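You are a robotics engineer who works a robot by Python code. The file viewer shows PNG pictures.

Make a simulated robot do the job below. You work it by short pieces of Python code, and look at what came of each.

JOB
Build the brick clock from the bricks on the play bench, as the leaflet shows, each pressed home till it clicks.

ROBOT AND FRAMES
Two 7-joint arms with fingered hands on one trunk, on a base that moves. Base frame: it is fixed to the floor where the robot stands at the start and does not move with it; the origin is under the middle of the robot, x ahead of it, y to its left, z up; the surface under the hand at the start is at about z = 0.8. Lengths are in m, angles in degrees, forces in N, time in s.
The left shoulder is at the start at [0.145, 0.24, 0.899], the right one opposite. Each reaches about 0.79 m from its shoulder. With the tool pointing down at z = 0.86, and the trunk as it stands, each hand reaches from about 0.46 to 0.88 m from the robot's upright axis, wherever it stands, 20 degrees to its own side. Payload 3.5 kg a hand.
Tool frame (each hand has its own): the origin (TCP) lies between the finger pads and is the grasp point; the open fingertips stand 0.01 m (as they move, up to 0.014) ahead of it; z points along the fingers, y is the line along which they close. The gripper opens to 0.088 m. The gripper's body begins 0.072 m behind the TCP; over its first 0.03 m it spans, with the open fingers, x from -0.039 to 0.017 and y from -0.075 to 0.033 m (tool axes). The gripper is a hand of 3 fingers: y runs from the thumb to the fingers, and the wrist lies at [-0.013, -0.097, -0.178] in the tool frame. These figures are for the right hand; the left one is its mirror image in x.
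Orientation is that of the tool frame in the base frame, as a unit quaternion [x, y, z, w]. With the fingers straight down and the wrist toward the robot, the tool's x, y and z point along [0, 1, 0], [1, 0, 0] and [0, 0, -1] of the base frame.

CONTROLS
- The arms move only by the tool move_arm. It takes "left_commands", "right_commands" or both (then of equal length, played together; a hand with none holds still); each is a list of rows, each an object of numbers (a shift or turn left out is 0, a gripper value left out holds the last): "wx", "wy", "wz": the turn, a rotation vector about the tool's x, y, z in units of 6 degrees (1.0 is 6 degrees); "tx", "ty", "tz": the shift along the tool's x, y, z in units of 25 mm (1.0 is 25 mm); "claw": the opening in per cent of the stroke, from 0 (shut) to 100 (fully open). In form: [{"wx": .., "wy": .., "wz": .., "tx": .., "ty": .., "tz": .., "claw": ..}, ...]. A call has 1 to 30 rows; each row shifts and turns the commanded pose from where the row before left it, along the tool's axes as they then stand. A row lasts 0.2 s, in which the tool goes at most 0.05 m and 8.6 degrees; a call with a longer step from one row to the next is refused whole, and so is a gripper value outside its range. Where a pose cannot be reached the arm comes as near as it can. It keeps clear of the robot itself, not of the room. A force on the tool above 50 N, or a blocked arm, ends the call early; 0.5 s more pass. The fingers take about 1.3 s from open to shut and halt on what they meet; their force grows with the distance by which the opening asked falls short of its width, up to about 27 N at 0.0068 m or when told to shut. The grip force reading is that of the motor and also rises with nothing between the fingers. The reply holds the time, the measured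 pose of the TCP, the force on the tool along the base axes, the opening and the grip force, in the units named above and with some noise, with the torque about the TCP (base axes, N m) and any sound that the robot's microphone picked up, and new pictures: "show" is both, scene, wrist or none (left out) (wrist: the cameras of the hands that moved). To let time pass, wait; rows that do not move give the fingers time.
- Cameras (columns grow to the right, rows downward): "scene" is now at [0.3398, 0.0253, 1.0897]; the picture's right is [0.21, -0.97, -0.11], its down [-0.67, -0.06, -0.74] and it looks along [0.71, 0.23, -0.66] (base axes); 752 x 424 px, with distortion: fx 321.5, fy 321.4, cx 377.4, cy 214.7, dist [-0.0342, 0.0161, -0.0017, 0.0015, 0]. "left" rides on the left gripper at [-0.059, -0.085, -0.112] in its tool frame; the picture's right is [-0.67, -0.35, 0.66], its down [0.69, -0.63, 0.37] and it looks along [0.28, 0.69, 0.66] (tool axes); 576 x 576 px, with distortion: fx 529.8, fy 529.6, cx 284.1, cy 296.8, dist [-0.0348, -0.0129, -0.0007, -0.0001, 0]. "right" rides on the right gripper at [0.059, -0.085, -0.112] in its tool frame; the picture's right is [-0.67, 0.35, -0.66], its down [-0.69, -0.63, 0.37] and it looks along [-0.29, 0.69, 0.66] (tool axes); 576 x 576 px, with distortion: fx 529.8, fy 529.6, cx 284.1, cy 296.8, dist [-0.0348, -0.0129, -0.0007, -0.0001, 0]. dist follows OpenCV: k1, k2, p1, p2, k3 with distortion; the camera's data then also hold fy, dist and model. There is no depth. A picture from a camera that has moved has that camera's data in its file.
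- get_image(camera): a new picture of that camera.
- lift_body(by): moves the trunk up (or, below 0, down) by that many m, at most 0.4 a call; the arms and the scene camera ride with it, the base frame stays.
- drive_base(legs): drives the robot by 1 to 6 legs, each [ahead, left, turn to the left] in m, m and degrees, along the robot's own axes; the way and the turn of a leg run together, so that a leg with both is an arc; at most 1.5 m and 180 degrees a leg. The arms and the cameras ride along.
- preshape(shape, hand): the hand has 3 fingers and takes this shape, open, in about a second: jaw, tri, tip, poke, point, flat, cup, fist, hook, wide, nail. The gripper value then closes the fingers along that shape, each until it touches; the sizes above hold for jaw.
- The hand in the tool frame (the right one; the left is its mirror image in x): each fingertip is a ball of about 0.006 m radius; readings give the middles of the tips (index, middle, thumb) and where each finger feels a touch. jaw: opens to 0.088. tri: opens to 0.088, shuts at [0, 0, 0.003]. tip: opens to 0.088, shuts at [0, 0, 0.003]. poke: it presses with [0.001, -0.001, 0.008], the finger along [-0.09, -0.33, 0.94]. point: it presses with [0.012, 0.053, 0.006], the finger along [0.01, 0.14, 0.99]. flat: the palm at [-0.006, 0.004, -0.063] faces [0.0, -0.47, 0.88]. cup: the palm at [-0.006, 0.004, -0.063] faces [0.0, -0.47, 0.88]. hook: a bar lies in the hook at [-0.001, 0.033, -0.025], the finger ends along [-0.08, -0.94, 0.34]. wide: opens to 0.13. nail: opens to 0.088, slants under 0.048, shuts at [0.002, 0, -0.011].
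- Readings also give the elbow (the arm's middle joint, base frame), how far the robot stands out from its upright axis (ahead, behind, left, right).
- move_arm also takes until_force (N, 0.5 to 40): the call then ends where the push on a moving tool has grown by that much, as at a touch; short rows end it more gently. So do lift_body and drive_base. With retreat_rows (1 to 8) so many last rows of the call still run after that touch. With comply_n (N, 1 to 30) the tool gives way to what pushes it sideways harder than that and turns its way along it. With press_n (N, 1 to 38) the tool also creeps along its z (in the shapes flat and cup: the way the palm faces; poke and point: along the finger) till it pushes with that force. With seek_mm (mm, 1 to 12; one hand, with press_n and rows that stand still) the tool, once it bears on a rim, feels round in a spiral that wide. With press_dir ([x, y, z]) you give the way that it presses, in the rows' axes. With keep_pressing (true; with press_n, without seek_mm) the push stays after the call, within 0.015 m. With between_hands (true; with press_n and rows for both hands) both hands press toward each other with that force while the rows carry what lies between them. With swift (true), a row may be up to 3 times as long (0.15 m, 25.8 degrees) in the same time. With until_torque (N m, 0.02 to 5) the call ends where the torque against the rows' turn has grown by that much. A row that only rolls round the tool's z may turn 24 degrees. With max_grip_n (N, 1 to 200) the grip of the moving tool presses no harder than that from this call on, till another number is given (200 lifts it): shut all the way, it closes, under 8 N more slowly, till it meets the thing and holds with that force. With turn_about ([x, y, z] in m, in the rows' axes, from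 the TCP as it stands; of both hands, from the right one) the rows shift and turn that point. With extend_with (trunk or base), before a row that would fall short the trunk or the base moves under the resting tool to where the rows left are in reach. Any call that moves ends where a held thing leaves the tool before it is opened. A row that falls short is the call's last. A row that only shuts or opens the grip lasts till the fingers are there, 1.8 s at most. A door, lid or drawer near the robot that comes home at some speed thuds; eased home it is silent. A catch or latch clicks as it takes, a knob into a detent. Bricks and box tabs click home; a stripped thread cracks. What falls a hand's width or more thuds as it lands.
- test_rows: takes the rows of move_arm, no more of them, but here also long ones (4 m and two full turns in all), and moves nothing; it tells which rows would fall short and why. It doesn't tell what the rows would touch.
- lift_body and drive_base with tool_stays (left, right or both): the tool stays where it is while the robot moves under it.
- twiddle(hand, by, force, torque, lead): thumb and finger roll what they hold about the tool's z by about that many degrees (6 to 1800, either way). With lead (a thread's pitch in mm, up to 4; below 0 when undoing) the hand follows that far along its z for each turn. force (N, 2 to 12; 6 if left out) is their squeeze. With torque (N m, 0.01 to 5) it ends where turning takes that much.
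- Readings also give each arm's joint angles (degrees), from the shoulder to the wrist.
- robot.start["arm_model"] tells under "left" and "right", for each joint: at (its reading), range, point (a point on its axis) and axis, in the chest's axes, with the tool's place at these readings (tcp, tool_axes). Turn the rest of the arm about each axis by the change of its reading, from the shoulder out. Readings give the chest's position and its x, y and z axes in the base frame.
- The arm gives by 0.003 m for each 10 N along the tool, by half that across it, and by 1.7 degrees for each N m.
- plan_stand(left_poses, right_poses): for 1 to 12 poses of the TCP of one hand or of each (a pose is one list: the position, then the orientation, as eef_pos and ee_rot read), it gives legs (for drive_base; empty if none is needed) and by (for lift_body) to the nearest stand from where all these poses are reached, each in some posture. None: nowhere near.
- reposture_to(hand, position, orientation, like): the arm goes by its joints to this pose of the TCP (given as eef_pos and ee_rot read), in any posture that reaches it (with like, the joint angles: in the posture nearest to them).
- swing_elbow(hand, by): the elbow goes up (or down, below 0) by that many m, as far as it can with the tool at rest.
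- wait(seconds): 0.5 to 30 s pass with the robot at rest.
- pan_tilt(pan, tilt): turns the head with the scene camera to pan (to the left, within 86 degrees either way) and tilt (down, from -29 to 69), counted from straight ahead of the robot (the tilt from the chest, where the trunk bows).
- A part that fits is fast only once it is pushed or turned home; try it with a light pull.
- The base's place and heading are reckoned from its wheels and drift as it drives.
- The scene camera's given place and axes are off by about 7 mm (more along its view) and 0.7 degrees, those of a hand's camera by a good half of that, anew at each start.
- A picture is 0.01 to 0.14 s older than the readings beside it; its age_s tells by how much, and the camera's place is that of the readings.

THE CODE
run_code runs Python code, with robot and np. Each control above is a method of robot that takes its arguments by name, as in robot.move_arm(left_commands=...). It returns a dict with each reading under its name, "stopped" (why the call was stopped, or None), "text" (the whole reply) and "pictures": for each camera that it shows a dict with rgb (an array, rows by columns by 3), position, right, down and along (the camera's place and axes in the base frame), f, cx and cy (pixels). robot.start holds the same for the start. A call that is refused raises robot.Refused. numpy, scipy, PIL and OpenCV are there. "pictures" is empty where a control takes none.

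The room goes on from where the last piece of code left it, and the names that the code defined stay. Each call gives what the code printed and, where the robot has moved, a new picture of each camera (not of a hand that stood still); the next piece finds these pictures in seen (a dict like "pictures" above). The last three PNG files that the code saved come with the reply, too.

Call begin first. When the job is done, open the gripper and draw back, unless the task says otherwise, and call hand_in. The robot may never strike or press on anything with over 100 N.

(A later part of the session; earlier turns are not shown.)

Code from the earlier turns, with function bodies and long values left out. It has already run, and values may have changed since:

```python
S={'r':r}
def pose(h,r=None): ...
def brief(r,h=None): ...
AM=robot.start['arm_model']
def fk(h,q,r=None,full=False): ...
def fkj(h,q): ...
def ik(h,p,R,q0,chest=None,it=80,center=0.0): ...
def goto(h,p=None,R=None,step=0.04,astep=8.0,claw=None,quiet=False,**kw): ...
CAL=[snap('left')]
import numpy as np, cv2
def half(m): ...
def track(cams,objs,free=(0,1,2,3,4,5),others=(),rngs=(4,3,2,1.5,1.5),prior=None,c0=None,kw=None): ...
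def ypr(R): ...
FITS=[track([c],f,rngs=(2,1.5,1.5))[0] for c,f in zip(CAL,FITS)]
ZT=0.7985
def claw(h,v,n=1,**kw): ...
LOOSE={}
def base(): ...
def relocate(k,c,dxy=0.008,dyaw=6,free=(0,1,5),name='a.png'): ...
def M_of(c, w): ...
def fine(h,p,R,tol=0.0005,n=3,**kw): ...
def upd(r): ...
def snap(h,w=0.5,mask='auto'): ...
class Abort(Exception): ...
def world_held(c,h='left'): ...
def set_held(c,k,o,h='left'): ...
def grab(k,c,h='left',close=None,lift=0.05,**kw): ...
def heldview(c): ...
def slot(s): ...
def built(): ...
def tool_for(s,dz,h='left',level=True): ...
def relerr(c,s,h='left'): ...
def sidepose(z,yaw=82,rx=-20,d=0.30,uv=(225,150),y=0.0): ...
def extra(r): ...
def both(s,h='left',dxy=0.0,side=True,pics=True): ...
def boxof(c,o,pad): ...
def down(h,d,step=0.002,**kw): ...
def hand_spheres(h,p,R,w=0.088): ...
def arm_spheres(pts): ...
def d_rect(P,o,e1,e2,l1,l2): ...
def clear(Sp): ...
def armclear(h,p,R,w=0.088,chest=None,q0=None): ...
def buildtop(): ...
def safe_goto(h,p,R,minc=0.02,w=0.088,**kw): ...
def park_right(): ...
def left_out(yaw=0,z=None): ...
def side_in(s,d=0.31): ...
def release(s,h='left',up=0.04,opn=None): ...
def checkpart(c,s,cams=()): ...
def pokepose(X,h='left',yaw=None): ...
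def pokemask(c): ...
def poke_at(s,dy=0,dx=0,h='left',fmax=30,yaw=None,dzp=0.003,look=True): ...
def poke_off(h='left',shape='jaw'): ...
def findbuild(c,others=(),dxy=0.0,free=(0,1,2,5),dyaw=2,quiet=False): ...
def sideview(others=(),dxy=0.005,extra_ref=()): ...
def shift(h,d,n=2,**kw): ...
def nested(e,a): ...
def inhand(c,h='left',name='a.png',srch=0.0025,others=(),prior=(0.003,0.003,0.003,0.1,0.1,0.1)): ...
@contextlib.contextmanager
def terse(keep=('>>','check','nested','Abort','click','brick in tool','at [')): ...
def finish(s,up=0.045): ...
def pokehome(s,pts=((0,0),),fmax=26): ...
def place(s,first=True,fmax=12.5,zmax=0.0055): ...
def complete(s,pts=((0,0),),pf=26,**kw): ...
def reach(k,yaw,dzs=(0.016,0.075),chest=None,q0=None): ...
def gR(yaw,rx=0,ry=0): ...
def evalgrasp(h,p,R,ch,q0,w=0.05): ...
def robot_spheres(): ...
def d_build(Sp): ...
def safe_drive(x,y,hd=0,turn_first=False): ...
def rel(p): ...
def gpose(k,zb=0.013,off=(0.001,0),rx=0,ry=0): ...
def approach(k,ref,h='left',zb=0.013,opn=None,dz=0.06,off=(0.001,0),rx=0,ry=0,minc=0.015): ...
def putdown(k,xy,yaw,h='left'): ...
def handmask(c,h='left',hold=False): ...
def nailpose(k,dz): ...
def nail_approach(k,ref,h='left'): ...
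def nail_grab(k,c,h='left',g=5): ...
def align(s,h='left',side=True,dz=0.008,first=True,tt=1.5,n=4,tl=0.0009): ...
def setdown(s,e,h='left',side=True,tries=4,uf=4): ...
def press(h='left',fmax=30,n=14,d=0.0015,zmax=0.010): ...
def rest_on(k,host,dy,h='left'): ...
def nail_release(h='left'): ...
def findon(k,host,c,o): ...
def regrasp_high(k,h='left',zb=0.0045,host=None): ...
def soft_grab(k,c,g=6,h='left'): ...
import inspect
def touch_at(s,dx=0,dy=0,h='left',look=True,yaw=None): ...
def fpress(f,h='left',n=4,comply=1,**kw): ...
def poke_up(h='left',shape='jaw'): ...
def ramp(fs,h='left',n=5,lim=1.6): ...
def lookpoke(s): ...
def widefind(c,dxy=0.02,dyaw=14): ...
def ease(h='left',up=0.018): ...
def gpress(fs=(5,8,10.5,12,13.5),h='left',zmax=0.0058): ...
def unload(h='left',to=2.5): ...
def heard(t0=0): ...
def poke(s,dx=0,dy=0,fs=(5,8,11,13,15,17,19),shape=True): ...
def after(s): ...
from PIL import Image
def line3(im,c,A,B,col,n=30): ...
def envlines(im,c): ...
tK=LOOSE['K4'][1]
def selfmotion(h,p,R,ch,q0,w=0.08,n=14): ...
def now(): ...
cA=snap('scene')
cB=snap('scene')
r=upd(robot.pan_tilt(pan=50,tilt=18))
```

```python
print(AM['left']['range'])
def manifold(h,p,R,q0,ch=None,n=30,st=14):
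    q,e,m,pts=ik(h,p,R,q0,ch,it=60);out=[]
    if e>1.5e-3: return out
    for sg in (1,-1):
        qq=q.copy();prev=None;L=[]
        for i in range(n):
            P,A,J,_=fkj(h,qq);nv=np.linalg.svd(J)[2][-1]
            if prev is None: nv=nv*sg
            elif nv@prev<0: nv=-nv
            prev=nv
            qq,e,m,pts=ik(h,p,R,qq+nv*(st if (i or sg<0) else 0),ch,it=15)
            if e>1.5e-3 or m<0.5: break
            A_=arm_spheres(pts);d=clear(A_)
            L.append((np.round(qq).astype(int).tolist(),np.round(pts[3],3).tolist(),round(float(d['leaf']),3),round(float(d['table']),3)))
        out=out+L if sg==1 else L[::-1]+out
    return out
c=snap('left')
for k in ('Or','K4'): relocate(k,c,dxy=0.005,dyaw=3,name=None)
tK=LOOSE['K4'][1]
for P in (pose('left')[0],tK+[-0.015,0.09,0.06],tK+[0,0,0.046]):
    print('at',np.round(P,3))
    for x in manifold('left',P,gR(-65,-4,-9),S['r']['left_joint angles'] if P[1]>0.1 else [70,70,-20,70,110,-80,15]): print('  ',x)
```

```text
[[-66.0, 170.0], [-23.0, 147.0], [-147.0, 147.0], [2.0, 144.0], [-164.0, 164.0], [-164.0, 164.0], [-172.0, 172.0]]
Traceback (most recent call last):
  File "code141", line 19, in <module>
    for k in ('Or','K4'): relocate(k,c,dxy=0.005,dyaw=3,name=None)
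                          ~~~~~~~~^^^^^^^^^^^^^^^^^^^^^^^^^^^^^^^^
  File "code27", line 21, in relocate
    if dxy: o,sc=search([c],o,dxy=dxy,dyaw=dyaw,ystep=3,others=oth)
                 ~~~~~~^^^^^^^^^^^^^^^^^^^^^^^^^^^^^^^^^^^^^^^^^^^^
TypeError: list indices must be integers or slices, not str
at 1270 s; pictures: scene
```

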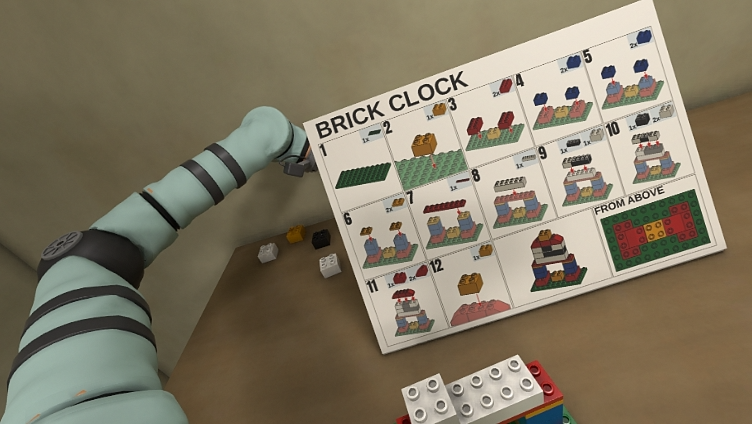

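```python
import dis
def gl(f):
    out=set()
    def walk(co):
        for i in dis.get_instructions(co):
            if i.opname=='LOAD_GLOBAL': out.add(i.argval)
        for k in co.co_consts:
            if hasattr(k,'co_code'): walk(k)
    walk(getattr(f,'__wrapped__',f).__code__);return out
use={}
for k,v in list(globals().items()):
    if inspect.isfunction(v) and v.__globals__ is globals():
        for n in gl(v):
            if n in globals() and not callable(globals()[n]) and not inspect.ismodule(globals()[n]): use.setdefault(n,[]).append(k)
for n,v in use.items(): print(n,type(globals()[n]).__name__,v[:8],str(globals()[n])[:60].replace('\n',' '))
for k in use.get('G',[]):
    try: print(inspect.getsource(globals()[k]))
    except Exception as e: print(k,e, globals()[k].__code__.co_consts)
```

```text
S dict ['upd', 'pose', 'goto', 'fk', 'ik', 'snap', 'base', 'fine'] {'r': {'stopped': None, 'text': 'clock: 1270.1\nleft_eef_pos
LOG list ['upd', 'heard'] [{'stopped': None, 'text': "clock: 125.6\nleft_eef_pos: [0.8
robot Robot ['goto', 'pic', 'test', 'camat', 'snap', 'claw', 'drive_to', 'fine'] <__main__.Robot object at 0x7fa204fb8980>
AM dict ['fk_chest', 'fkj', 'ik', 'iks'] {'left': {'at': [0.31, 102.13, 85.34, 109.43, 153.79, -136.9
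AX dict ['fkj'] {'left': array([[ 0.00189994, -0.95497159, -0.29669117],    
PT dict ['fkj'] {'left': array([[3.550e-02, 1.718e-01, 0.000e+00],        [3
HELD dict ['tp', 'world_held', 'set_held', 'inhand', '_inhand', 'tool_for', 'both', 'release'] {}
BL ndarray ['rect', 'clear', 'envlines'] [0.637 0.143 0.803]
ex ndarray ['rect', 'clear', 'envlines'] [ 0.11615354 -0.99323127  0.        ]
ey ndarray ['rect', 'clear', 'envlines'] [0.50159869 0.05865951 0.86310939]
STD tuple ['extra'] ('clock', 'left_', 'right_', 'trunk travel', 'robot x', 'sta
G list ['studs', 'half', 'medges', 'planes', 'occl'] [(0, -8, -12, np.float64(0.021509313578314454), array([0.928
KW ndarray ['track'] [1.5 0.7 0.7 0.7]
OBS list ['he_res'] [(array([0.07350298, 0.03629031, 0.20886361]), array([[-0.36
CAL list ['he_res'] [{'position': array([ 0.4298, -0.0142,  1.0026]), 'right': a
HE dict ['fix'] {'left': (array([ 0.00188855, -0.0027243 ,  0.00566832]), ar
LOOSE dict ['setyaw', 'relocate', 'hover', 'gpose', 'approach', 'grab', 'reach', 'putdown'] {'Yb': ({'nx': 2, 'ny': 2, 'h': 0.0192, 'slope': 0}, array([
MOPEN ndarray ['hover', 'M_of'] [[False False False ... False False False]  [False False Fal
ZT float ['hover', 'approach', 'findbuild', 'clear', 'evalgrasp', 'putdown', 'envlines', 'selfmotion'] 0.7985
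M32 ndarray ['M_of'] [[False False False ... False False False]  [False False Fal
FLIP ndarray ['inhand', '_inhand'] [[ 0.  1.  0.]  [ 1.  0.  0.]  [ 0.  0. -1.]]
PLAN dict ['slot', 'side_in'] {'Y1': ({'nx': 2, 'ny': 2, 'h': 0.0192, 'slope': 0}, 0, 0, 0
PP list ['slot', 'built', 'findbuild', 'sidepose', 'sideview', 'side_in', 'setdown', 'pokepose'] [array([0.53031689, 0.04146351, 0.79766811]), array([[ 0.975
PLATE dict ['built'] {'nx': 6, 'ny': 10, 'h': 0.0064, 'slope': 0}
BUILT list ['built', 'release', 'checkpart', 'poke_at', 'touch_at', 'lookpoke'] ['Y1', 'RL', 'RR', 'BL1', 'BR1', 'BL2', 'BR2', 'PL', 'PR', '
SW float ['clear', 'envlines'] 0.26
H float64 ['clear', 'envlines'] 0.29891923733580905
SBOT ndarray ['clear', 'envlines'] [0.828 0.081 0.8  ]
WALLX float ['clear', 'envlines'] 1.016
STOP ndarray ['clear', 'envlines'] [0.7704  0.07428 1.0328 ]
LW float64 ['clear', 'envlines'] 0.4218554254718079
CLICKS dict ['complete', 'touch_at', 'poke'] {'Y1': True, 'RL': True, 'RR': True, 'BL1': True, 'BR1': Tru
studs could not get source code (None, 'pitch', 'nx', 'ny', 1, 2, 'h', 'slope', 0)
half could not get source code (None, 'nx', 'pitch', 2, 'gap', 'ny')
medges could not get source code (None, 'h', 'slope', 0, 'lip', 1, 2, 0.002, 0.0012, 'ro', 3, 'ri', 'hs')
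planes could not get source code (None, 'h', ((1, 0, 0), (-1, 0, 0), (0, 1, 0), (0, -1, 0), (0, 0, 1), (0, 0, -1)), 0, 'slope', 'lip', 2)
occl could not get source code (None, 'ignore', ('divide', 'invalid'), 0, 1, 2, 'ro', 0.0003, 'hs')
at 1270 s; pictures: none, as the robot has not moved
```

```python
import gc
cands=[o for o in gc.get_objects() if isinstance(o,dict) and 'pitch' in o and 'ro' in o]
print(cands)
import linecache
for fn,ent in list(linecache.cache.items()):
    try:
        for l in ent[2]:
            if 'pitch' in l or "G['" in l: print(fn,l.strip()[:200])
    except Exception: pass
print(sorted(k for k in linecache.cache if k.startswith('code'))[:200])
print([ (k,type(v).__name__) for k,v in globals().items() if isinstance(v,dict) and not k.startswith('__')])
dis.dis(half)
```

```text
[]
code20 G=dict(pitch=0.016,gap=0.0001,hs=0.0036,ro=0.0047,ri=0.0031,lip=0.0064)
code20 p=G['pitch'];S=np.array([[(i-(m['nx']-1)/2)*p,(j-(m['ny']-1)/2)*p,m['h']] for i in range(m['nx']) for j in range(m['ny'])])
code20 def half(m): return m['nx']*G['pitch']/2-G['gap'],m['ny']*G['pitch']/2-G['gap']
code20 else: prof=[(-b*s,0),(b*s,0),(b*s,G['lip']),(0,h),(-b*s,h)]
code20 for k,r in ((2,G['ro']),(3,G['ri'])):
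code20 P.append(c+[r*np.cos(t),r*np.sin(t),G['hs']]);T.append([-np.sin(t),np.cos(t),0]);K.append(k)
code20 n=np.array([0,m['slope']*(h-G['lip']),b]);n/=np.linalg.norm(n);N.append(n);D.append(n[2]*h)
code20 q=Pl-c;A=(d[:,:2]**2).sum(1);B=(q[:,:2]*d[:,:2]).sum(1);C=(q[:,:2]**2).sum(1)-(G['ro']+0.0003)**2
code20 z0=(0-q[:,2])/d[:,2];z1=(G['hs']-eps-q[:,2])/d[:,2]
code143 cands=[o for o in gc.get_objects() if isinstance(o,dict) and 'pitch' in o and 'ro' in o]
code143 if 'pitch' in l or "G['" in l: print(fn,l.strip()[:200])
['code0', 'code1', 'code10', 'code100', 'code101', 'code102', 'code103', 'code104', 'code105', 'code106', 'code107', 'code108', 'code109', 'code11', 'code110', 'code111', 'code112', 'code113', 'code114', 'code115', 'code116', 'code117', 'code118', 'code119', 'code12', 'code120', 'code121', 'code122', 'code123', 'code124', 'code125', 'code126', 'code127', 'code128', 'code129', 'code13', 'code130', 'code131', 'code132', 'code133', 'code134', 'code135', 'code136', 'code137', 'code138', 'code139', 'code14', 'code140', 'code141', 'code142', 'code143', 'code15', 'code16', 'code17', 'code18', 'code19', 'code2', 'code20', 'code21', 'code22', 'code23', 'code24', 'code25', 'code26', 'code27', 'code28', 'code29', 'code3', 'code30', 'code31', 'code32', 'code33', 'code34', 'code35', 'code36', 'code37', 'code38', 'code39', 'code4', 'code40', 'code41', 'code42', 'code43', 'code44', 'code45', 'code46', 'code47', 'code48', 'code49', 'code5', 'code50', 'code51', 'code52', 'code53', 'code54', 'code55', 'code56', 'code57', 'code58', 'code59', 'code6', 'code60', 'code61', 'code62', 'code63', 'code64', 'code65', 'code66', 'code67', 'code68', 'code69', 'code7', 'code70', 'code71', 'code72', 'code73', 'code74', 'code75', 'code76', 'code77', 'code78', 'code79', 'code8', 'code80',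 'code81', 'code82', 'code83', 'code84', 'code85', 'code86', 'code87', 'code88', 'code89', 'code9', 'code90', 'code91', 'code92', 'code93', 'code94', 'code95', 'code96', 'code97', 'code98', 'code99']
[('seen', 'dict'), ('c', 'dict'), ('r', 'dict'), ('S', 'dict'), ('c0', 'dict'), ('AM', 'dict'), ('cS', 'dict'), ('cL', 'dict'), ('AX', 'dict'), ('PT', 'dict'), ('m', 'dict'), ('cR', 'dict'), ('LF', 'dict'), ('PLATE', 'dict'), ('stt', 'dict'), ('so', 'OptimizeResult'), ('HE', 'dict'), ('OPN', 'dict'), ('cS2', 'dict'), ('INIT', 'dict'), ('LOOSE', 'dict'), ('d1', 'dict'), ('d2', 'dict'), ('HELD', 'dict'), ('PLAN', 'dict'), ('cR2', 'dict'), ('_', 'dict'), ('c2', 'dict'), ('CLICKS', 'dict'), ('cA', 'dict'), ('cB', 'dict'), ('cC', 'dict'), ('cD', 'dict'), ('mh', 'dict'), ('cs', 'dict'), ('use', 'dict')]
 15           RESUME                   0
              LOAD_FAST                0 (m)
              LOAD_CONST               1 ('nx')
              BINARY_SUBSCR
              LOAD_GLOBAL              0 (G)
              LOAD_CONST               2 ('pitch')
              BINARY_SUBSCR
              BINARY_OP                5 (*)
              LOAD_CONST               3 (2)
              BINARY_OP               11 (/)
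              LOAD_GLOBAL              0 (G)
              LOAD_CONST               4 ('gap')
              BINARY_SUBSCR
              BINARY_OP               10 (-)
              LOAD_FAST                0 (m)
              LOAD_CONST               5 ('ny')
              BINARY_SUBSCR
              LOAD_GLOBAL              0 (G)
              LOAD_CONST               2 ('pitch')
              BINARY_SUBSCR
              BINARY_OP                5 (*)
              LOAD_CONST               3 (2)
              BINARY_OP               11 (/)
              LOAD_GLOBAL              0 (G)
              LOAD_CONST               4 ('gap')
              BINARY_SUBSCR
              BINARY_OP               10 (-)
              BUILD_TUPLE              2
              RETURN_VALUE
at 1270 s; pictures: none, as the robot has not moved
```

```python
G=dict(pitch=0.016,gap=0.0002,hs=0.0042,ro=0.0045,ri=0.003,lip=0.0064)
for key,vals in (('hs',(0.0038,0.004,0.0042,0.0044,0.0046)),('ro',(0.0043,0.0044,0.0045,0.0046,0.0047)),('ri',(0.0029,0.00295,0.003,0.00305)),('gap',(0.0,0.0001,0.0002,0.0003))):
    sc=[]
    for v in vals:
        G[key]=v; sc.append(np.mean([track([CAL[i]],FITS[i],rngs=(2,1.5))[2]['fit'] for i in (0,2,4,5,7,9)]))
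    G[key]=vals[int(np.argmax(sc))]; print(key,np.round(sc,3),G[key])
G0=dict(G)
c=snap('left')
for k in ('Or','K4'): relocate(k,c,dxy=0.005,dyaw=3,name=None)
tK=LOOSE['K4'][1]
for P in (pose('left')[0],tK+[-0.015,0.09,0.06],tK+[0,0,0.046]):
    print('at',np.round(P,3))
    for x in manifold('left',P,gR(-65,-4,-9),S['r']['left_joint angles'] if P[1]>0.1 else [70,70,-20,70,110,-80,15]): print('  ',x)
```

```text
hs [0.632 0.65  0.65  0.64  0.618] 0.004
ro [0.608 0.632 0.65  0.648 0.628] 0.0045
ri [0.653 0.657 0.65  0.628] 0.00295
gap [0.612 0.64  0.657 0.658] 0.0003
Or at [0.9435 0.0567 0.7985] yaw -0.2 moved [1.2 2.2 0. ] sc 0.72 0.64 336
K4 at [ 0.9455 -0.024   0.7985] yaw -62.2 moved [1.3 2.9 0. ] sc 0.66 0.56 516
at [0.917 0.137 0.869]
   ([63, 116, -50, 82, 162, -62, -19], [0.664, 0.406, 1.055], 0.089, 0.079)
   ([73, 116, -59, 83, 159, -63, -18], [0.665, 0.408, 1.05], 0.089, 0.081)
   ([83, 115, -68, 83, 157, -63, -17], [0.666, 0.409, 1.047], 0.09, 0.084)
   ([94, 115, -77, 83, 155, -64, -16], [0.667, 0.411, 1.043], 0.09, 0.087)
   ([104, 115, -86, 83, 154, -65, -15], [0.667, 0.412, 1.04], 0.09, 0.091)
   ([114, 115, -96, 83, 152, -65, -14], [0.668, 0.412, 1.037], 0.091, 0.094)
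   ([125, 115, -105, 83, 150, -66, -13], [0.668, 0.413, 1.034], 0.091, 0.097)
   ([135, 115, -114, 83, 149, -67, -12], [0.669, 0.414, 1.03], 0.091, 0.101)
   ([145, 116, -123, 83, 147, -68, -11], [0.669, 0.414, 1.026], 0.092, 0.104)
   ([156, 117, -132, 82, 145, -69, -9], [0.67, 0.415, 1.02], 0.092, 0.107)
   ([167, 118, -140, 82, 143, -71, -8], [0.671, 0.415, 1.013], 0.092, 0.109)
at [0.93  0.066 0.858]
   ([151, 101, -140, 77, 156, -55, -18], [0.694, 0.355, 1.061], 0.045, 0.105)
   ([143, 102, -130, 78, 153, -57, -15], [0.695, 0.358, 1.054], 0.046, 0.103)
   ([134, 103, -119, 78, 151, -58, -13], [0.696, 0.36, 1.047], 0.048, 0.101)
   ([125, 104, -109, 78, 150, -59, -12], [0.697, 0.362, 1.042], 0.049, 0.098)
   ([116, 104, -98, 79, 149, -60, -10], [0.698, 0.364, 1.037], 0.05, 0.095)
   ([107, 104, -88, 79, 148, -61, -9], [0.699, 0.365, 1.032], 0.051, 0.092)
   ([98, 104, -77, 79, 147, -62, -8], [0.7, 0.366, 1.027], 0.052, 0.089)
   ([89, 104, -67, 78, 146, -63, -7], [0.701, 0.367, 1.021], 0.053, 0.086)
   ([80, 103, -57, 78, 144, -64, -5], [0.702, 0.368, 1.015], 0.054, 0.083)
   ([71, 102, -46, 78, 143, -66, -4], [0.703, 0.369, 1.008], 0.056, 0.081)
   ([63, 100, -35, 77, 140, -68, -1], [0.705, 0.37, 0.998], 0.057, 0.079)
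   ([57, 98, -25, 77, 137, -72, 1], [0.707, 0.37, 0.985], 0.059, 0.078)
   ([51, 94, -15, 76, 133, -76, 5], [0.709, 0.368, 0.968], 0.062, 0.077)
   ([49, 89, -6, 76, 128, -82, 9], [0.713, 0.364, 0.946], 0.064, 0.077)
   ([48, 84, 2, 76, 123, -90, 13], [0.716, 0.355, 0.922], 0.066, 0.063)
   ([50, 78, 9, 76, 119, -98, 16], [0.718, 0.341, 0.897], 0.067, 0.039)
   ([52, 72, 16, 76, 115, -107, 20], [0.719, 0.322, 0.875], 0.067, 0.017)
   ([55, 65, 22, 77, 112, -116, 23], [0.72, 0.3, 0.856], 0.066, -0.002)
   ([58, 60, 28, 77, 109, -126, 27], [0.719, 0.274, 0.842], 0.056, -0.017)
   ([62, 54, 34, 77, 107, -136, 30], [0.717, 0.246, 0.832], 0.035, -0.026)
   ([66, 49, 39, 77, 105, -147, 33], [0.714, 0.218, 0.828], 0.013, -0.031)
   ([71, 45, 45, 78, 105, -157, 37], [0.711, 0.191, 0.828], -0.011, -0.031)
at [ 0.945 -0.024  0.844]
   ([142, 40, 143, 66, -73, -79, -62], [0.662, 0.088, 1.1], -0.047, 0.103)
   ([138, 37, 137, 66, -64, -85, -60], [0.658, 0.072, 1.086], -0.048, 0.102)
   ([135, 34, 131, 66, -55, -91, -57], [0.656, 0.058, 1.071], -0.05, 0.101)
   ([132, 31, 125, 67, -45, -97, -54], [0.654, 0.047, 1.054], -0.054, 0.1)
   ([128, 28, 118, 67, -36, -103, -50], [0.654, 0.038, 1.036], -0.056, 0.098)
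   ([124, 27, 112, 67, -27, -109, -45], [0.654, 0.032, 1.017], -0.051, 0.097)
   ([120, 25, 106, 67, -18, -115, -40], [0.655, 0.029, 0.998], -0.045, 0.096)
   ([117, 24, 100, 67, -8, -120, -34], [0.656, 0.028, 0.98], -0.05, 0.095)
   ([113, 24, 94, 67, 1, -125, -28], [0.659, 0.029, 0.961], -0.057, 0.093)
   ([109, 24, 89, 67, 10, -129, -22], [0.662, 0.033, 0.944], -0.05, 0.085)
   ([105, 24, 83, 67, 20, -133, -16], [0.665, 0.038, 0.927], -0.052, 0.068)
   ([101, 25, 77, 67, 30, -137, -9], [0.67, 0.046, 0.91], -0.054, 0.052)
   ([97, 26, 71, 67, 39, -139, -3], [0.674, 0.057, 0.895], -0.054, 0.036)
   ([93, 28, 64, 67, 49, -141, 3], [0.68, 0.07, 0.88], -0.055, 0.022)
   ([89, 30, 57, 67, 58, -141, 9], [0.686, 0.087, 0.867], -0.059, 0.008)
   ([85, 33, 50, 66, 67, -139, 14], [0.694, 0.107, 0.855], -0.055, -0.003)
   ([81, 37, 42, 66, 75, -136, 17], [0.702, 0.131, 0.848], -0.062, -0.011)
   ([77, 42, 34, 66, 82, -130, 19], [0.71, 0.157, 0.845], -0.043, -0.014)
   ([74, 48, 25, 66, 89, -123, 20], [0.717, 0.183, 0.848], -0.02, -0.011)
   ([71, 53, 17, 66, 94, -116, 19], [0.724, 0.208, 0.855], 0.001, -0.003)
   ([70, 59, 9, 66, 100, -108, 18], [0.729, 0.231, 0.867], 0.02, 0.009)
   ([69, 65, 0, 65, 105, -100, 17], [0.732, 0.25, 0.883], 0.033, 0.025)
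   ([70, 70, -9, 66, 110, -93, 15], [0.735, 0.266, 0.901], 0.034, 0.042)
   ([72, 75, -19, 66, 115, -86, 13], [0.736, 0.277, 0.92], 0.034, 0.061)
   ([75, 79, -29, 66, 120, -80, 10], [0.736, 0.285, 0.938], 0.031, 0.08)
   ([79, 82, -39, 66, 124, -75, 8], [0.735, 0.29, 0.956], 0.028, 0.083)
   ([85, 85, -50, 66, 129, -71, 5], [0.734, 0.293, 0.972], 0.024, 0.084)
   ([91, 87, -60, 67, 133, -67, 2], [0.732, 0.294, 0.986], 0.02, 0.086)
   ([97, 88, -71, 67, 137, -63, -1], [0.731, 0.293, 0.999], 0.016, 0.088)
   ([104, 89, -82, 67, 141, -60, -3], [0.729, 0.291, 1.012], 0.012, 0.091)
   ([111, 89, -92, 67, 145, -58, -6], [0.727, 0.289, 1.023], 0.008, 0.093)
   ([118, 88, -103, 67, 150, -55, -10], [0.724, 0.286, 1.035], 0.003, 0.095)
   ([125, 88, -113, 67, 155, -53, -13], [0.722, 0.281, 1.046], -0.002, 0.097)
   ([131, 86, -123, 67, 161, -51, -17], [0.719, 0.276, 1.057], -0.007, 0.099)
at 1271 s; pictures: scene
```

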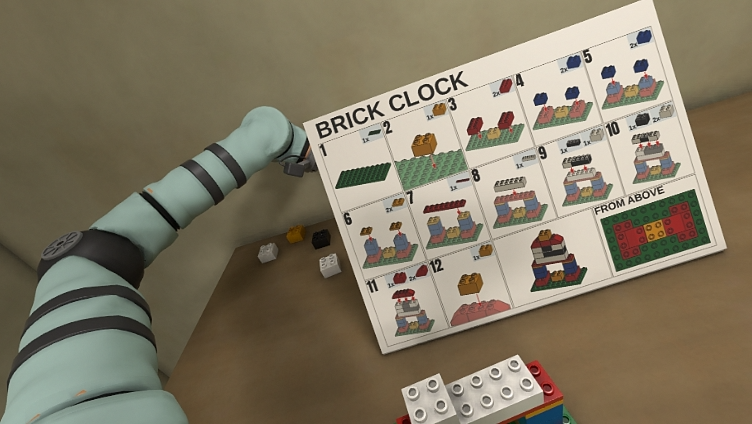

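```python
r=upd(robot.swing_elbow(hand='left',by=0.022));extra(r);now()
RK=gR(-65,-4,-9)
r=safe_goto('left',[0.923,0.10,0.864],RK,quiet=True,step=0.01,until_force=6);now()
r=safe_goto('left',[0.929,0.066,0.86],RK,quiet=True,step=0.01,until_force=6);now()
ez=S['r']['left_elbow'][2]
r=upd(robot.swing_elbow(hand='left',by=float(0.96-ez)));extra(r);now()
```

```text
tcp [0.916 0.136 0.87 ] q [ 127.  116. -106.   85.  148.  -66.  -11.] elbow [0.664 0.417 1.033] chest z 0.9554 
  hand {'leaf': 0.058, 'wall': 0.046, 'prop': 0.108, 'table': 0.058} arm {'leaf': 0.087, 'wall': 0.06, 'prop': 0.166, 'table': 0.099} build 0.086
tcp [0.922 0.1   0.866] q [ 126.  111. -107.   83.  149.  -62.  -12.] elbow [0.679 0.394 1.038] chest z 0.9554 
  hand {'leaf': 0.053, 'wall': 0.041, 'prop': 0.082, 'table': 0.053} arm {'leaf': 0.067, 'wall': 0.054, 'prop': 0.142, 'table': 0.099} build 0.086
tcp [0.93  0.065 0.859] q [ 124.  105. -106.   80.  148.  -59.  -10.] elbow [0.693 0.367 1.042] chest z 0.9554 
  hand {'leaf': 0.058, 'wall': 0.034, 'prop': 0.056, 'table': 0.046} arm {'leaf': 0.047, 'wall': 0.049, 'prop': 0.118, 'table': 0.098} build 0.085
tcp [0.93  0.066 0.859] q [ 48.  93. -10.  78. 131. -78.   7.] elbow [0.707 0.373 0.965] chest z 0.9571 
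  hand {'leaf': 0.058, 'wall': 0.034, 'prop': 0.057, 'table': 0.047} arm {'leaf': 0.058, 'wall': 0.047, 'prop': 0.12, 'table': 0.079} build 0.095
at 1279 s; pictures: scene, left
```

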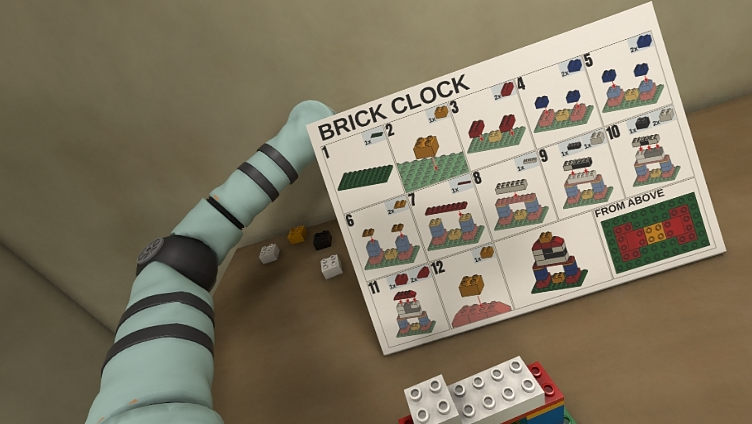

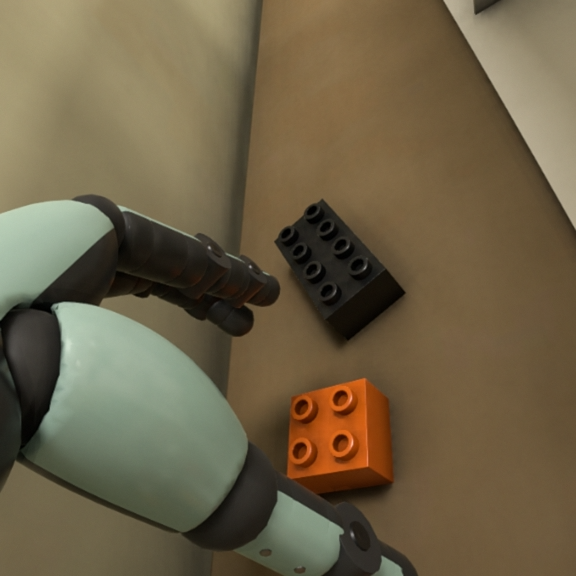

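```python
c=snap('left')
for k in ('Or','K4'): relocate(k,c,dxy=0.003,dyaw=0,name=None)
claw('left',90)
pg,RK=gpose('K4',0.0115,(0.001,0),-4,-9);p0,_=pose('left');p1=pg+[0,0,0.034];print(pg,p1)
def armleaf():
    P,A,pts=fk('left',S['r']['left_joint angles'],full=True);d=clear(arm_spheres(pts));return d['leaf'],d['table'],pts[3][2]
for f in (0.34,0.67,1.0):
    r=safe_goto('left',p0+(p1-p0)*f,RK,quiet=True,step=0.008,until_force=5,minc=0.015,w=0.08);now()
    l,tb,ez=armleaf()
    if ez>0.96 and f<1: r=upd(robot.swing_elbow(hand='left',by=float(0.945-ez)));extra(r);now()
    if l<0.018 or tb<0.04: break
c=snap('left');relocate('K4',c,dxy=0.003,dyaw=0)
```

```text
Or at [0.9434 0.0566 0.7985] yaw -0.3 moved [-0.1 -0.1  0. ] sc 0.70 0.6 346
K4 at [ 0.9452 -0.0247  0.7985] yaw -62.1 moved [-0.2 -0.8  0. ] sc 0.66 0.6 516
[ 0.94468701 -0.0248009   0.81311228] [ 0.94468701 -0.0248009   0.84711228]
tcp [0.933 0.036 0.857] q [ 57.  89. -15.  77. 124. -78.  13.] elbow [0.717 0.35  0.952] chest z 0.956 
  hand {'leaf': 0.056, 'wall': 0.032, 'prop': 0.037, 'table': 0.044} arm {'leaf': 0.045, 'wall': 0.05, 'prop': 0.097, 'table': 0.079} build 0.092
tcp [0.941 0.006 0.849] q [ 65.  83. -19.  73. 119. -80.  15.] elbow [0.727 0.321 0.939] chest z 0.956 
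  hand {'leaf': 0.063, 'wall': 0.025, 'prop': 0.036, 'table': 0.037} arm {'leaf': 0.039, 'wall': 0.044, 'prop': 0.078, 'table': 0.081} build 0.09
tcp [ 0.946 -0.026  0.848] q [ 72.  78. -23.  69. 115. -82.  16.] elbow [0.735 0.289 0.932] chest z 0.9553 
  hand {'leaf': 0.065, 'wall': 0.021, 'prop': 0.037, 'table': 0.036} arm {'leaf': 0.029, 'wall': 0.038, 'prop': 0.059, 'table': 0.074} build 0.083
K4 at [ 0.946  -0.0259  0.7985] yaw -62.1 moved [ 0.8 -1.1  0. ] sc 0.64 0.53 504
at 1285 s; pictures: scene, left, a.png
```

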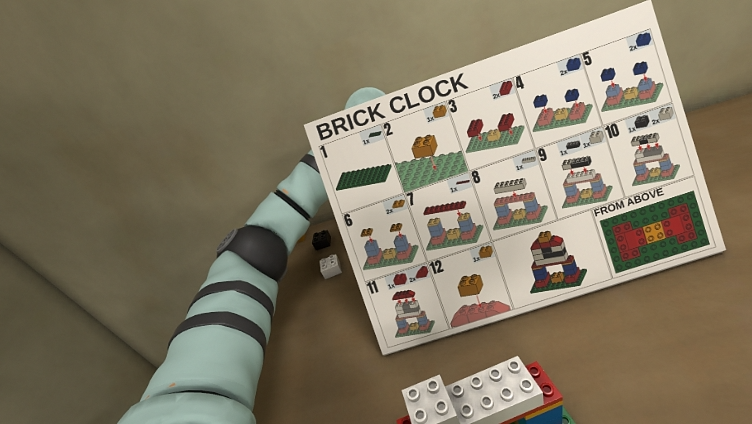

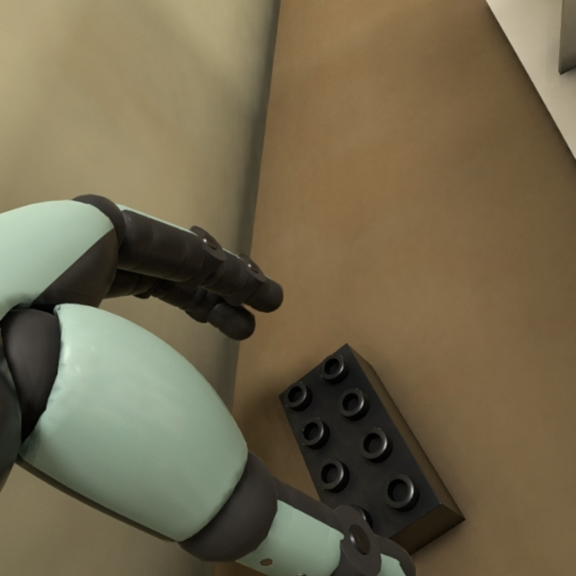

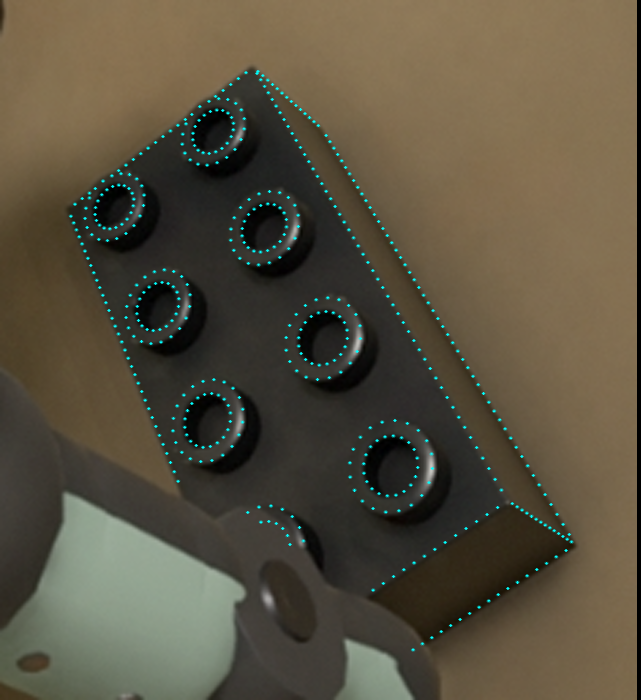

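```python
pg,RK=gpose('K4',0.0115,(0.001,0),-4,-9)
r=goto('left',pg+[0,0,0.016],RK,step=0.005,until_force=3);now()
if not r['stopped']:
    r=fine('left',pg,RK,tol=0.0013,n=2,until_force=3);now()
c=snap('left');relocate('K4',c,dxy=0.003,dyaw=0)
print('brick in tool',np.round(c['tR'].inv().apply(LOOSE['K4'][1]-c['tp'])*1000,1),'tips z',np.round((c['tp']+c['tR'].apply(c['tips']))[:,2]-ZT,4),S['r'].get('left_touch'))
```

```text
left t 1286.5 p [ 0.9445 -0.0248  0.8285] yaw -61.7 z [-0.106 -0.135 -0.985] F [0.0, -0.8, 0.0] open 0.0777 gf 0.0 stop None
tcp [ 0.944 -0.025  0.828] q [ 69.  77. -22.  70. 114. -79.  15.] elbow [0.734 0.293 0.923] chest z 0.9553 
  hand {'leaf': 0.075, 'wall': 0.022, 'prop': 0.031, 'table': 0.016} arm {'leaf': 0.037, 'wall': 0.038, 'prop': 0.057, 'table': 0.064} build 0.085
fine 1 [ 1.4 -1.6  1.4] [-0.04  0.03  0.13] F [0.3, -0.4, -1.0] None
tcp [ 0.947 -0.028  0.814] q [ 68.  77. -22.  70. 112. -77.  14.] elbow [0.733 0.293 0.916] chest z 0.9553 
  hand {'leaf': 0.083, 'wall': 0.02, 'prop': 0.03, 'table': 0.002} arm {'leaf': 0.041, 'wall': 0.038, 'prop': 0.053, 'table': 0.058} build 0.085
K4 at [ 0.9445 -0.0252  0.7985] yaw -62.0 moved [-1.5  0.7  0. ] sc 0.61 0.56 479
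brick in tool [ 1.5 -4.2 15.7] tips z [0.0169 0.0139 0.0113] None
at 1290 s; pictures: scene, left, a.png
```

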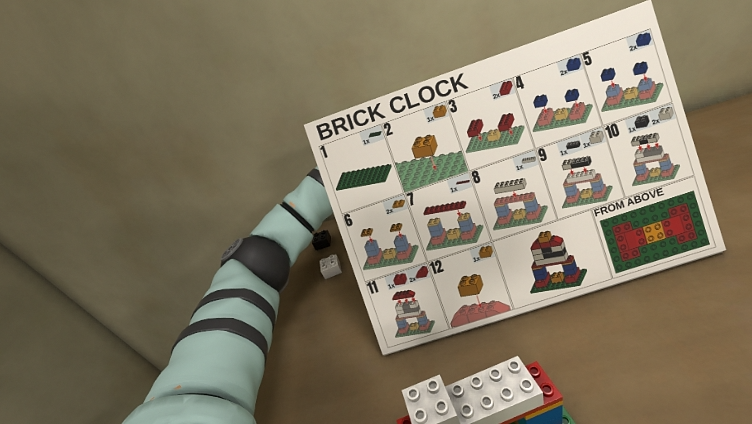

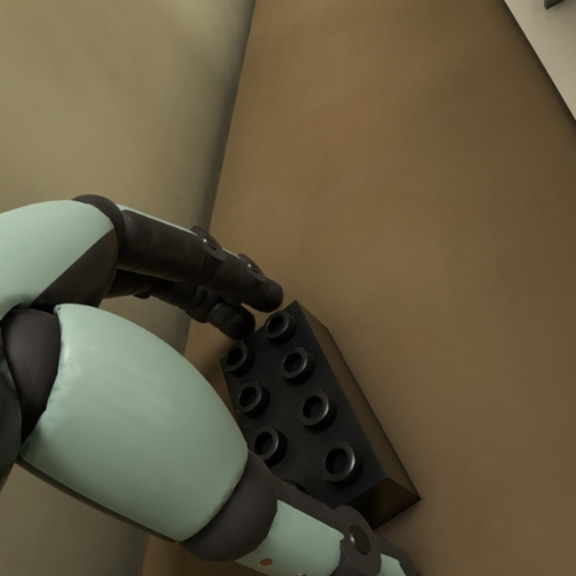

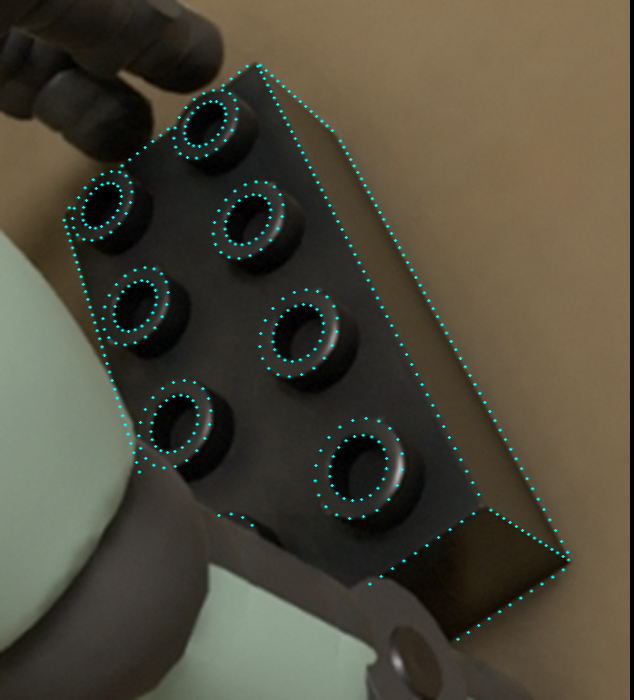

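```python
shift('left',c['tR'].apply([0,-0.002,0])+[0,0,-0.003],until_force=3)
c=snap('left');relocate('K4',c,dxy=0.002,dyaw=0,name=None)
print('tips z',np.round((c['tp']+c['tR'].apply(c['tips']))[:,2]-ZT,4))
set_held(c,'K4',LOOSE['K4'])
r=claw('left',60,max_grip_n=14);brief(r,'left');print(r.get('left_touch'))
r=down('left',-0.012,step=0.004);c=snap('left');stt=inhand(c,srch=0.003);now();print(world_held(c)[1],ypr(world_held(c)[2]),S['r'].get('left_touch'))
```

```text
K4 at [ 0.9455 -0.025   0.7985] yaw -62.0 moved [1.  0.2 0. ] sc 0.64 0.51 432
tips z [0.0142 0.0111 0.0084]
left t 1292.5 p [ 0.9437 -0.0233  0.8123] yaw -61.2 z [-0.106 -0.132 -0.986] F [-0.4, 1.3, 4.4] open 0.0602 gf 13.8 stop None
[[-0.0048, 0.0293, 0.0029], [0.0089, 0.0285, 0.003], [0.0014, -0.0376, 0.0052]]
left t 1293.6 p [ 0.9447 -0.0252  0.8217] yaw -61.2 z [-0.105 -0.138 -0.985] F [0.4, -0.3, -0.8] open 0.0597 gf 13.8 stop None
in hand K4 [ 2.8 -2.6 12.5] ypr [-1.3  3.6  9. ] fit 0.64 449
tcp [ 0.945 -0.025  0.822] q [ 68.  77. -22.  70. 113. -78.  15.] elbow [0.732 0.294 0.92 ] chest z 0.9552 
  hand {'leaf': 0.077, 'wall': 0.022, 'prop': 0.029, 'table': 0.01} arm {'leaf': 0.037, 'wall': 0.04, 'prop': 0.054, 'table': 0.061} build 0.084
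[ 0.94458706 -0.02324461  0.80898816] [-63.05312884  -0.7477275    0.11600092] [[-0.0051, 0.0299, 0.0033], [0.0095, 0.0302, 0.0027], [-0.0007, -0.0339, 0.0032]]
at 1294 s; pictures: scene, left, a.png
```

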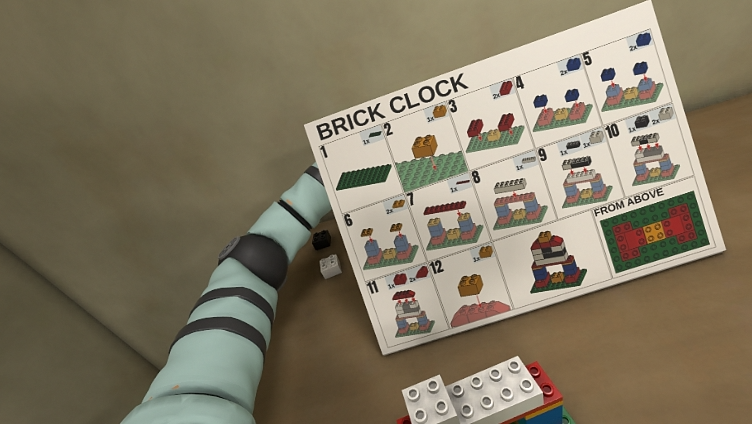

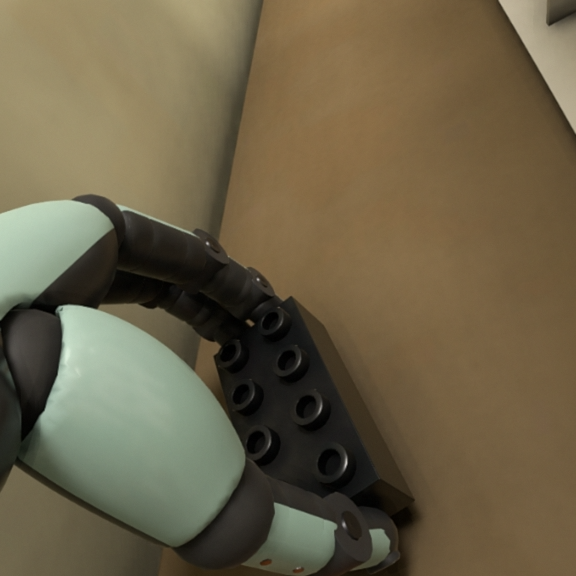

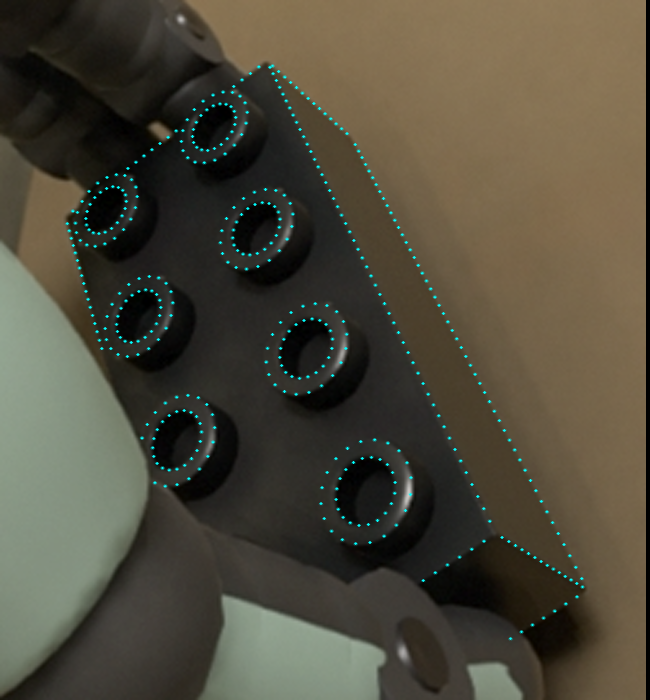

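```python
del LOOSE['K4']
p0,RK=pose('left')
for P in ([0.944,-0.024,0.849],[0.940,0.006,0.852],[0.933,0.036,0.858],[0.929,0.066,0.863],[0.922,0.10,0.868]):
    r=safe_goto('left',P,RK,quiet=True,step=0.008,until_force=5,minc=0.015,w=0.064);now()
    l,tb,ez=armleaf()
    if l<0.018 or tb<0.04: break
c=snap('left');stt=inhand(c,srch=0.002);relocate('Or',c,dxy=0.003,dyaw=0,name=None)
```

```text
tcp [ 0.943 -0.023  0.85 ] q [ 71.  78. -22.  70. 115. -82.  17.] elbow [0.733 0.292 0.932] chest z 0.9552 
  hand {'leaf': 0.062, 'wall': 0.024, 'prop': 0.035, 'table': 0.038} arm {'leaf': 0.028, 'wall': 0.042, 'prop': 0.058, 'table': 0.074} build 0.084
tcp [0.941 0.005 0.851] q [ 65.  83. -19.  73. 118. -80.  16.] elbow [0.727 0.319 0.938] chest z 0.9552 
  hand {'leaf': 0.063, 'wall': 0.025, 'prop': 0.036, 'table': 0.039} arm {'leaf': 0.038, 'wall': 0.044, 'prop': 0.077, 'table': 0.08} build 0.089
tcp [0.933 0.035 0.858] q [ 57.  89. -15.  78. 124. -78.  14.] elbow [0.717 0.35  0.952] chest z 0.9552 
  hand {'leaf': 0.056, 'wall': 0.032, 'prop': 0.037, 'table': 0.046} arm {'leaf': 0.044, 'wall': 0.051, 'prop': 0.096, 'table': 0.079} build 0.091
tcp [0.928 0.066 0.866] q [ 45.  95.  -8.  80. 129. -74.  10.] elbow [0.704 0.378 0.971] chest z 0.956 
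  hand {'leaf': 0.049, 'wall': 0.038, 'prop': 0.051, 'table': 0.054} arm {'leaf': 0.052, 'wall': 0.055, 'prop': 0.116, 'table': 0.078} build 0.094
tcp [0.922 0.102 0.866] q [ 22. 100.  10.  81. 136. -72.   4.] elbow [0.687 0.403 0.99 ] chest z 0.956 
  hand {'leaf': 0.048, 'wall': 0.042, 'prop': 0.076, 'table': 0.054} arm {'leaf': 0.069, 'wall': 0.059, 'prop': 0.139, 'table': 0.076} build 0.101
in hand K4 [ 3.6 -1.5 12.8] ypr [-1.4  3.4  7.9] fit 0.61 443
Or at [0.9442 0.0555 0.7985] yaw -0.2 moved [ 0.8 -1.1  0. ] sc 0.39 0.32 346
at 1304 s; pictures: scene, left, a.png
```

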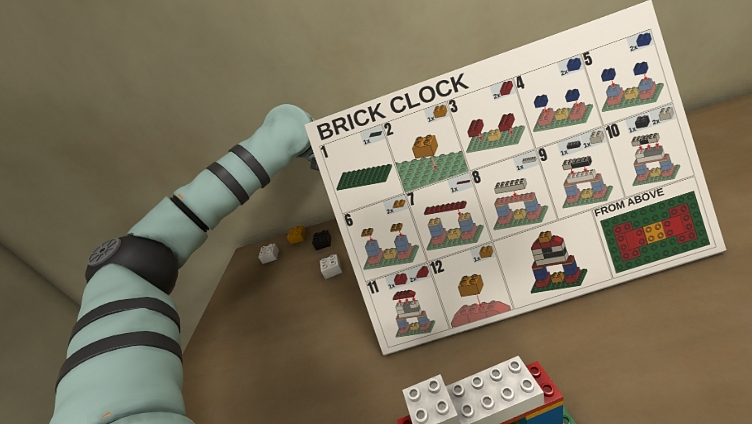

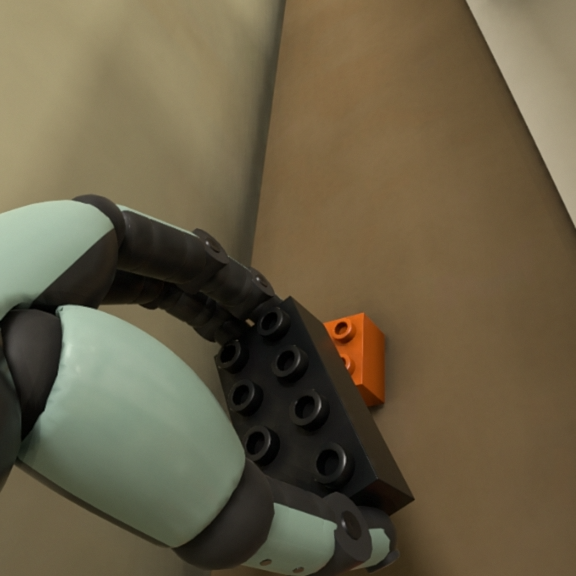

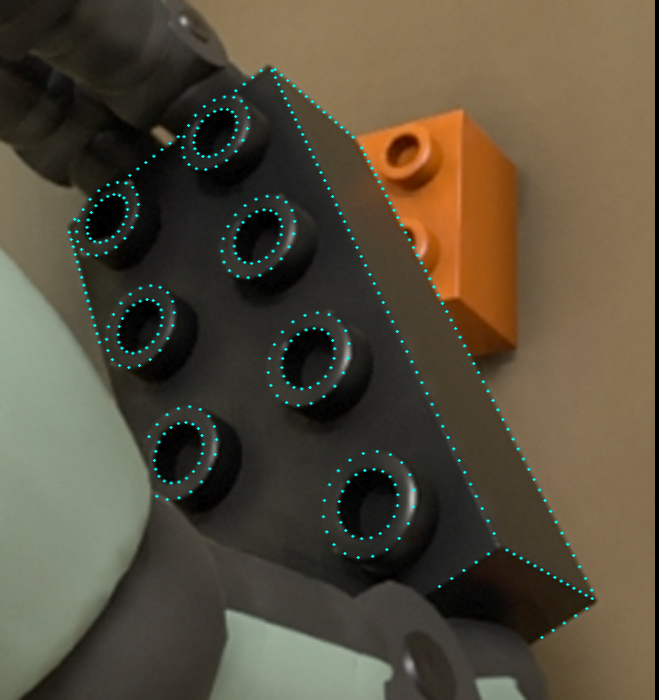

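```python
for x in manifold('left',*pose('left'),S['r']['left_joint angles'],n=12): print('  ',x)
r=upd(robot.swing_elbow(hand='left',by=0.035));extra(r);now()
```

```text
([63, 49, 45, 83, 114, -157, 44], [0.711, 0.231, 0.82], 0.024, -0.038)
   ([59, 53, 41, 83, 112, -147, 39], [0.712, 0.256, 0.823], 0.043, -0.036)
   ([55, 58, 37, 82, 112, -136, 34], [0.713, 0.283, 0.829], 0.064, -0.029)
   ([50, 63, 32, 82, 113, -126, 30], [0.712, 0.31, 0.841], 0.072, -0.017)
   ([46, 69, 27, 82, 115, -115, 27], [0.71, 0.336, 0.858], 0.073, -0.0)
   ([41, 75, 23, 82, 118, -105, 23], [0.708, 0.359, 0.879], 0.074, 0.021)
   ([37, 81, 19, 81, 121, -96, 19], [0.704, 0.377, 0.904], 0.073, 0.046)
   ([33, 88, 14, 81, 125, -87, 14], [0.699, 0.39, 0.932], 0.073, 0.073)
   ([29, 94, 10, 81, 131, -79, 9], [0.694, 0.398, 0.96], 0.072, 0.076)
   ([25, 100, 6, 80, 137, -71, 4], [0.689, 0.401, 0.989], 0.07, 0.076)
   ([22, 106, 2, 80, 144, -65, -2], [0.683, 0.399, 1.016], 0.068, 0.076)
   ([23, 109, -3, 80, 148, -61, -6], [0.68, 0.396, 1.031], 0.066, 0.076)
   ([29, 110, -11, 81, 150, -60, -7], [0.68, 0.395, 1.035], 0.065, 0.076)
   ([39, 111, -21, 81, 150, -60, -7], [0.679, 0.395, 1.037], 0.065, 0.077)
   ([49, 111, -31, 82, 150, -60, -7], [0.68, 0.395, 1.037], 0.065, 0.078)
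   ([59, 111, -40, 83, 149, -60, -7], [0.68, 0.395, 1.037], 0.065, 0.08)
   ([69, 111, -50, 83, 149, -60, -7], [0.68, 0.395, 1.038], 0.065, 0.082)
   ([79, 111, -60, 84, 148, -60, -7], [0.68, 0.395, 1.038], 0.065, 0.084)
   ([89, 111, -70, 84, 148, -60, -7], [0.68, 0.395, 1.038], 0.065, 0.087)
   ([98, 111, -80, 84, 147, -60, -7], [0.68, 0.395, 1.038], 0.065, 0.09)
   ([108, 111, -90, 84, 146, -60, -7], [0.68, 0.395, 1.038], 0.065, 0.093)
tcp [0.923 0.1   0.866] q [ 16. 107.   7.  80. 145. -64.  -3.] elbow [0.681 0.4   1.022] chest z 0.9565 
  hand {'leaf': 0.049, 'wall': 0.041, 'prop': 0.076, 'table': 0.054} arm {'leaf': 0.066, 'wall': 0.058, 'prop': 0.139, 'table': 0.077} build 0.103
at 1304 s; pictures: scene
```

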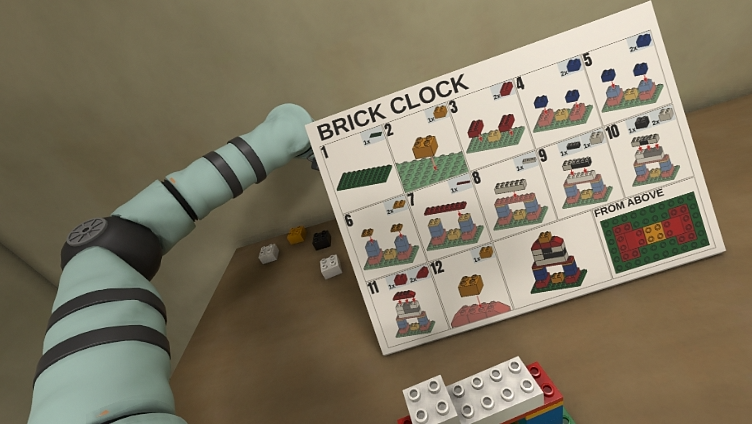

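```python
r=upd(robot.lift_body(by=0.069,tool_stays='left',until_force=8));extra(r);now()
r=safe_goto('left',[0.912,0.15,0.875],RK,quiet=True,step=0.01,w=0.064);now()
b=base();r=upd(robot.drive_base(legs=[[0.,0.,12.0]],tool_stays='left'));extra(r);print(base(),r['stopped']);now()
r=safe_goto('left',[0.895,0.205,0.885],RK,quiet=True,step=0.01,w=0.064);now()
```

```text
>> left hand out of reach, approached as far as the arm can: row 1
tcp [0.922 0.102 0.867] q [-61. 122.  57.  70. 164. -47. -27.] elbow [0.67  0.376 1.11 ] chest z 1.0229 
  hand {'leaf': 0.048, 'wall': 0.042, 'prop': 0.077, 'table': 0.055} arm {'leaf': 0.058, 'wall': 0.062, 'prop': 0.139, 'table': 0.163} build 0.175
tcp [0.911 0.148 0.875] q [-58. 113.  56.  76. 160. -50. -25.] elbow [0.655 0.418 1.107] chest z 1.0226 
  hand {'leaf': 0.055, 'wall': 0.052, 'prop': 0.105, 'table': 0.063} arm {'leaf': 0.091, 'wall': 0.069, 'prop': 0.173, 'table': 0.162} build 0.173
  >> cut short: leg 1
[  0.162   0.195 -37.5  ] None
tcp [0.912 0.146 0.875] q [-65. 132.  65.  66. 165. -51. -27.] elbow [0.653 0.41  1.108] chest z 1.0237 
  hand {'leaf': 0.055, 'wall': 0.05, 'prop': 0.105, 'table': 0.063} arm {'leaf': 0.087, 'wall': 0.068, 'prop': 0.17, 'table': 0.165} build 0.213
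tcp [0.894 0.206 0.885] q [-62. 121.  64.  75. 161. -53. -26.] elbow [0.63  0.464 1.114] chest z 1.0246 
  hand {'leaf': 0.091, 'wall': 0.068, 'prop': 0.122, 'table': 0.073} arm {'leaf': 0.129, 'wall': 0.085, 'prop': 0.216, 'table': 0.165} build 0.214
at 1315 s; pictures: scene, right, left
```

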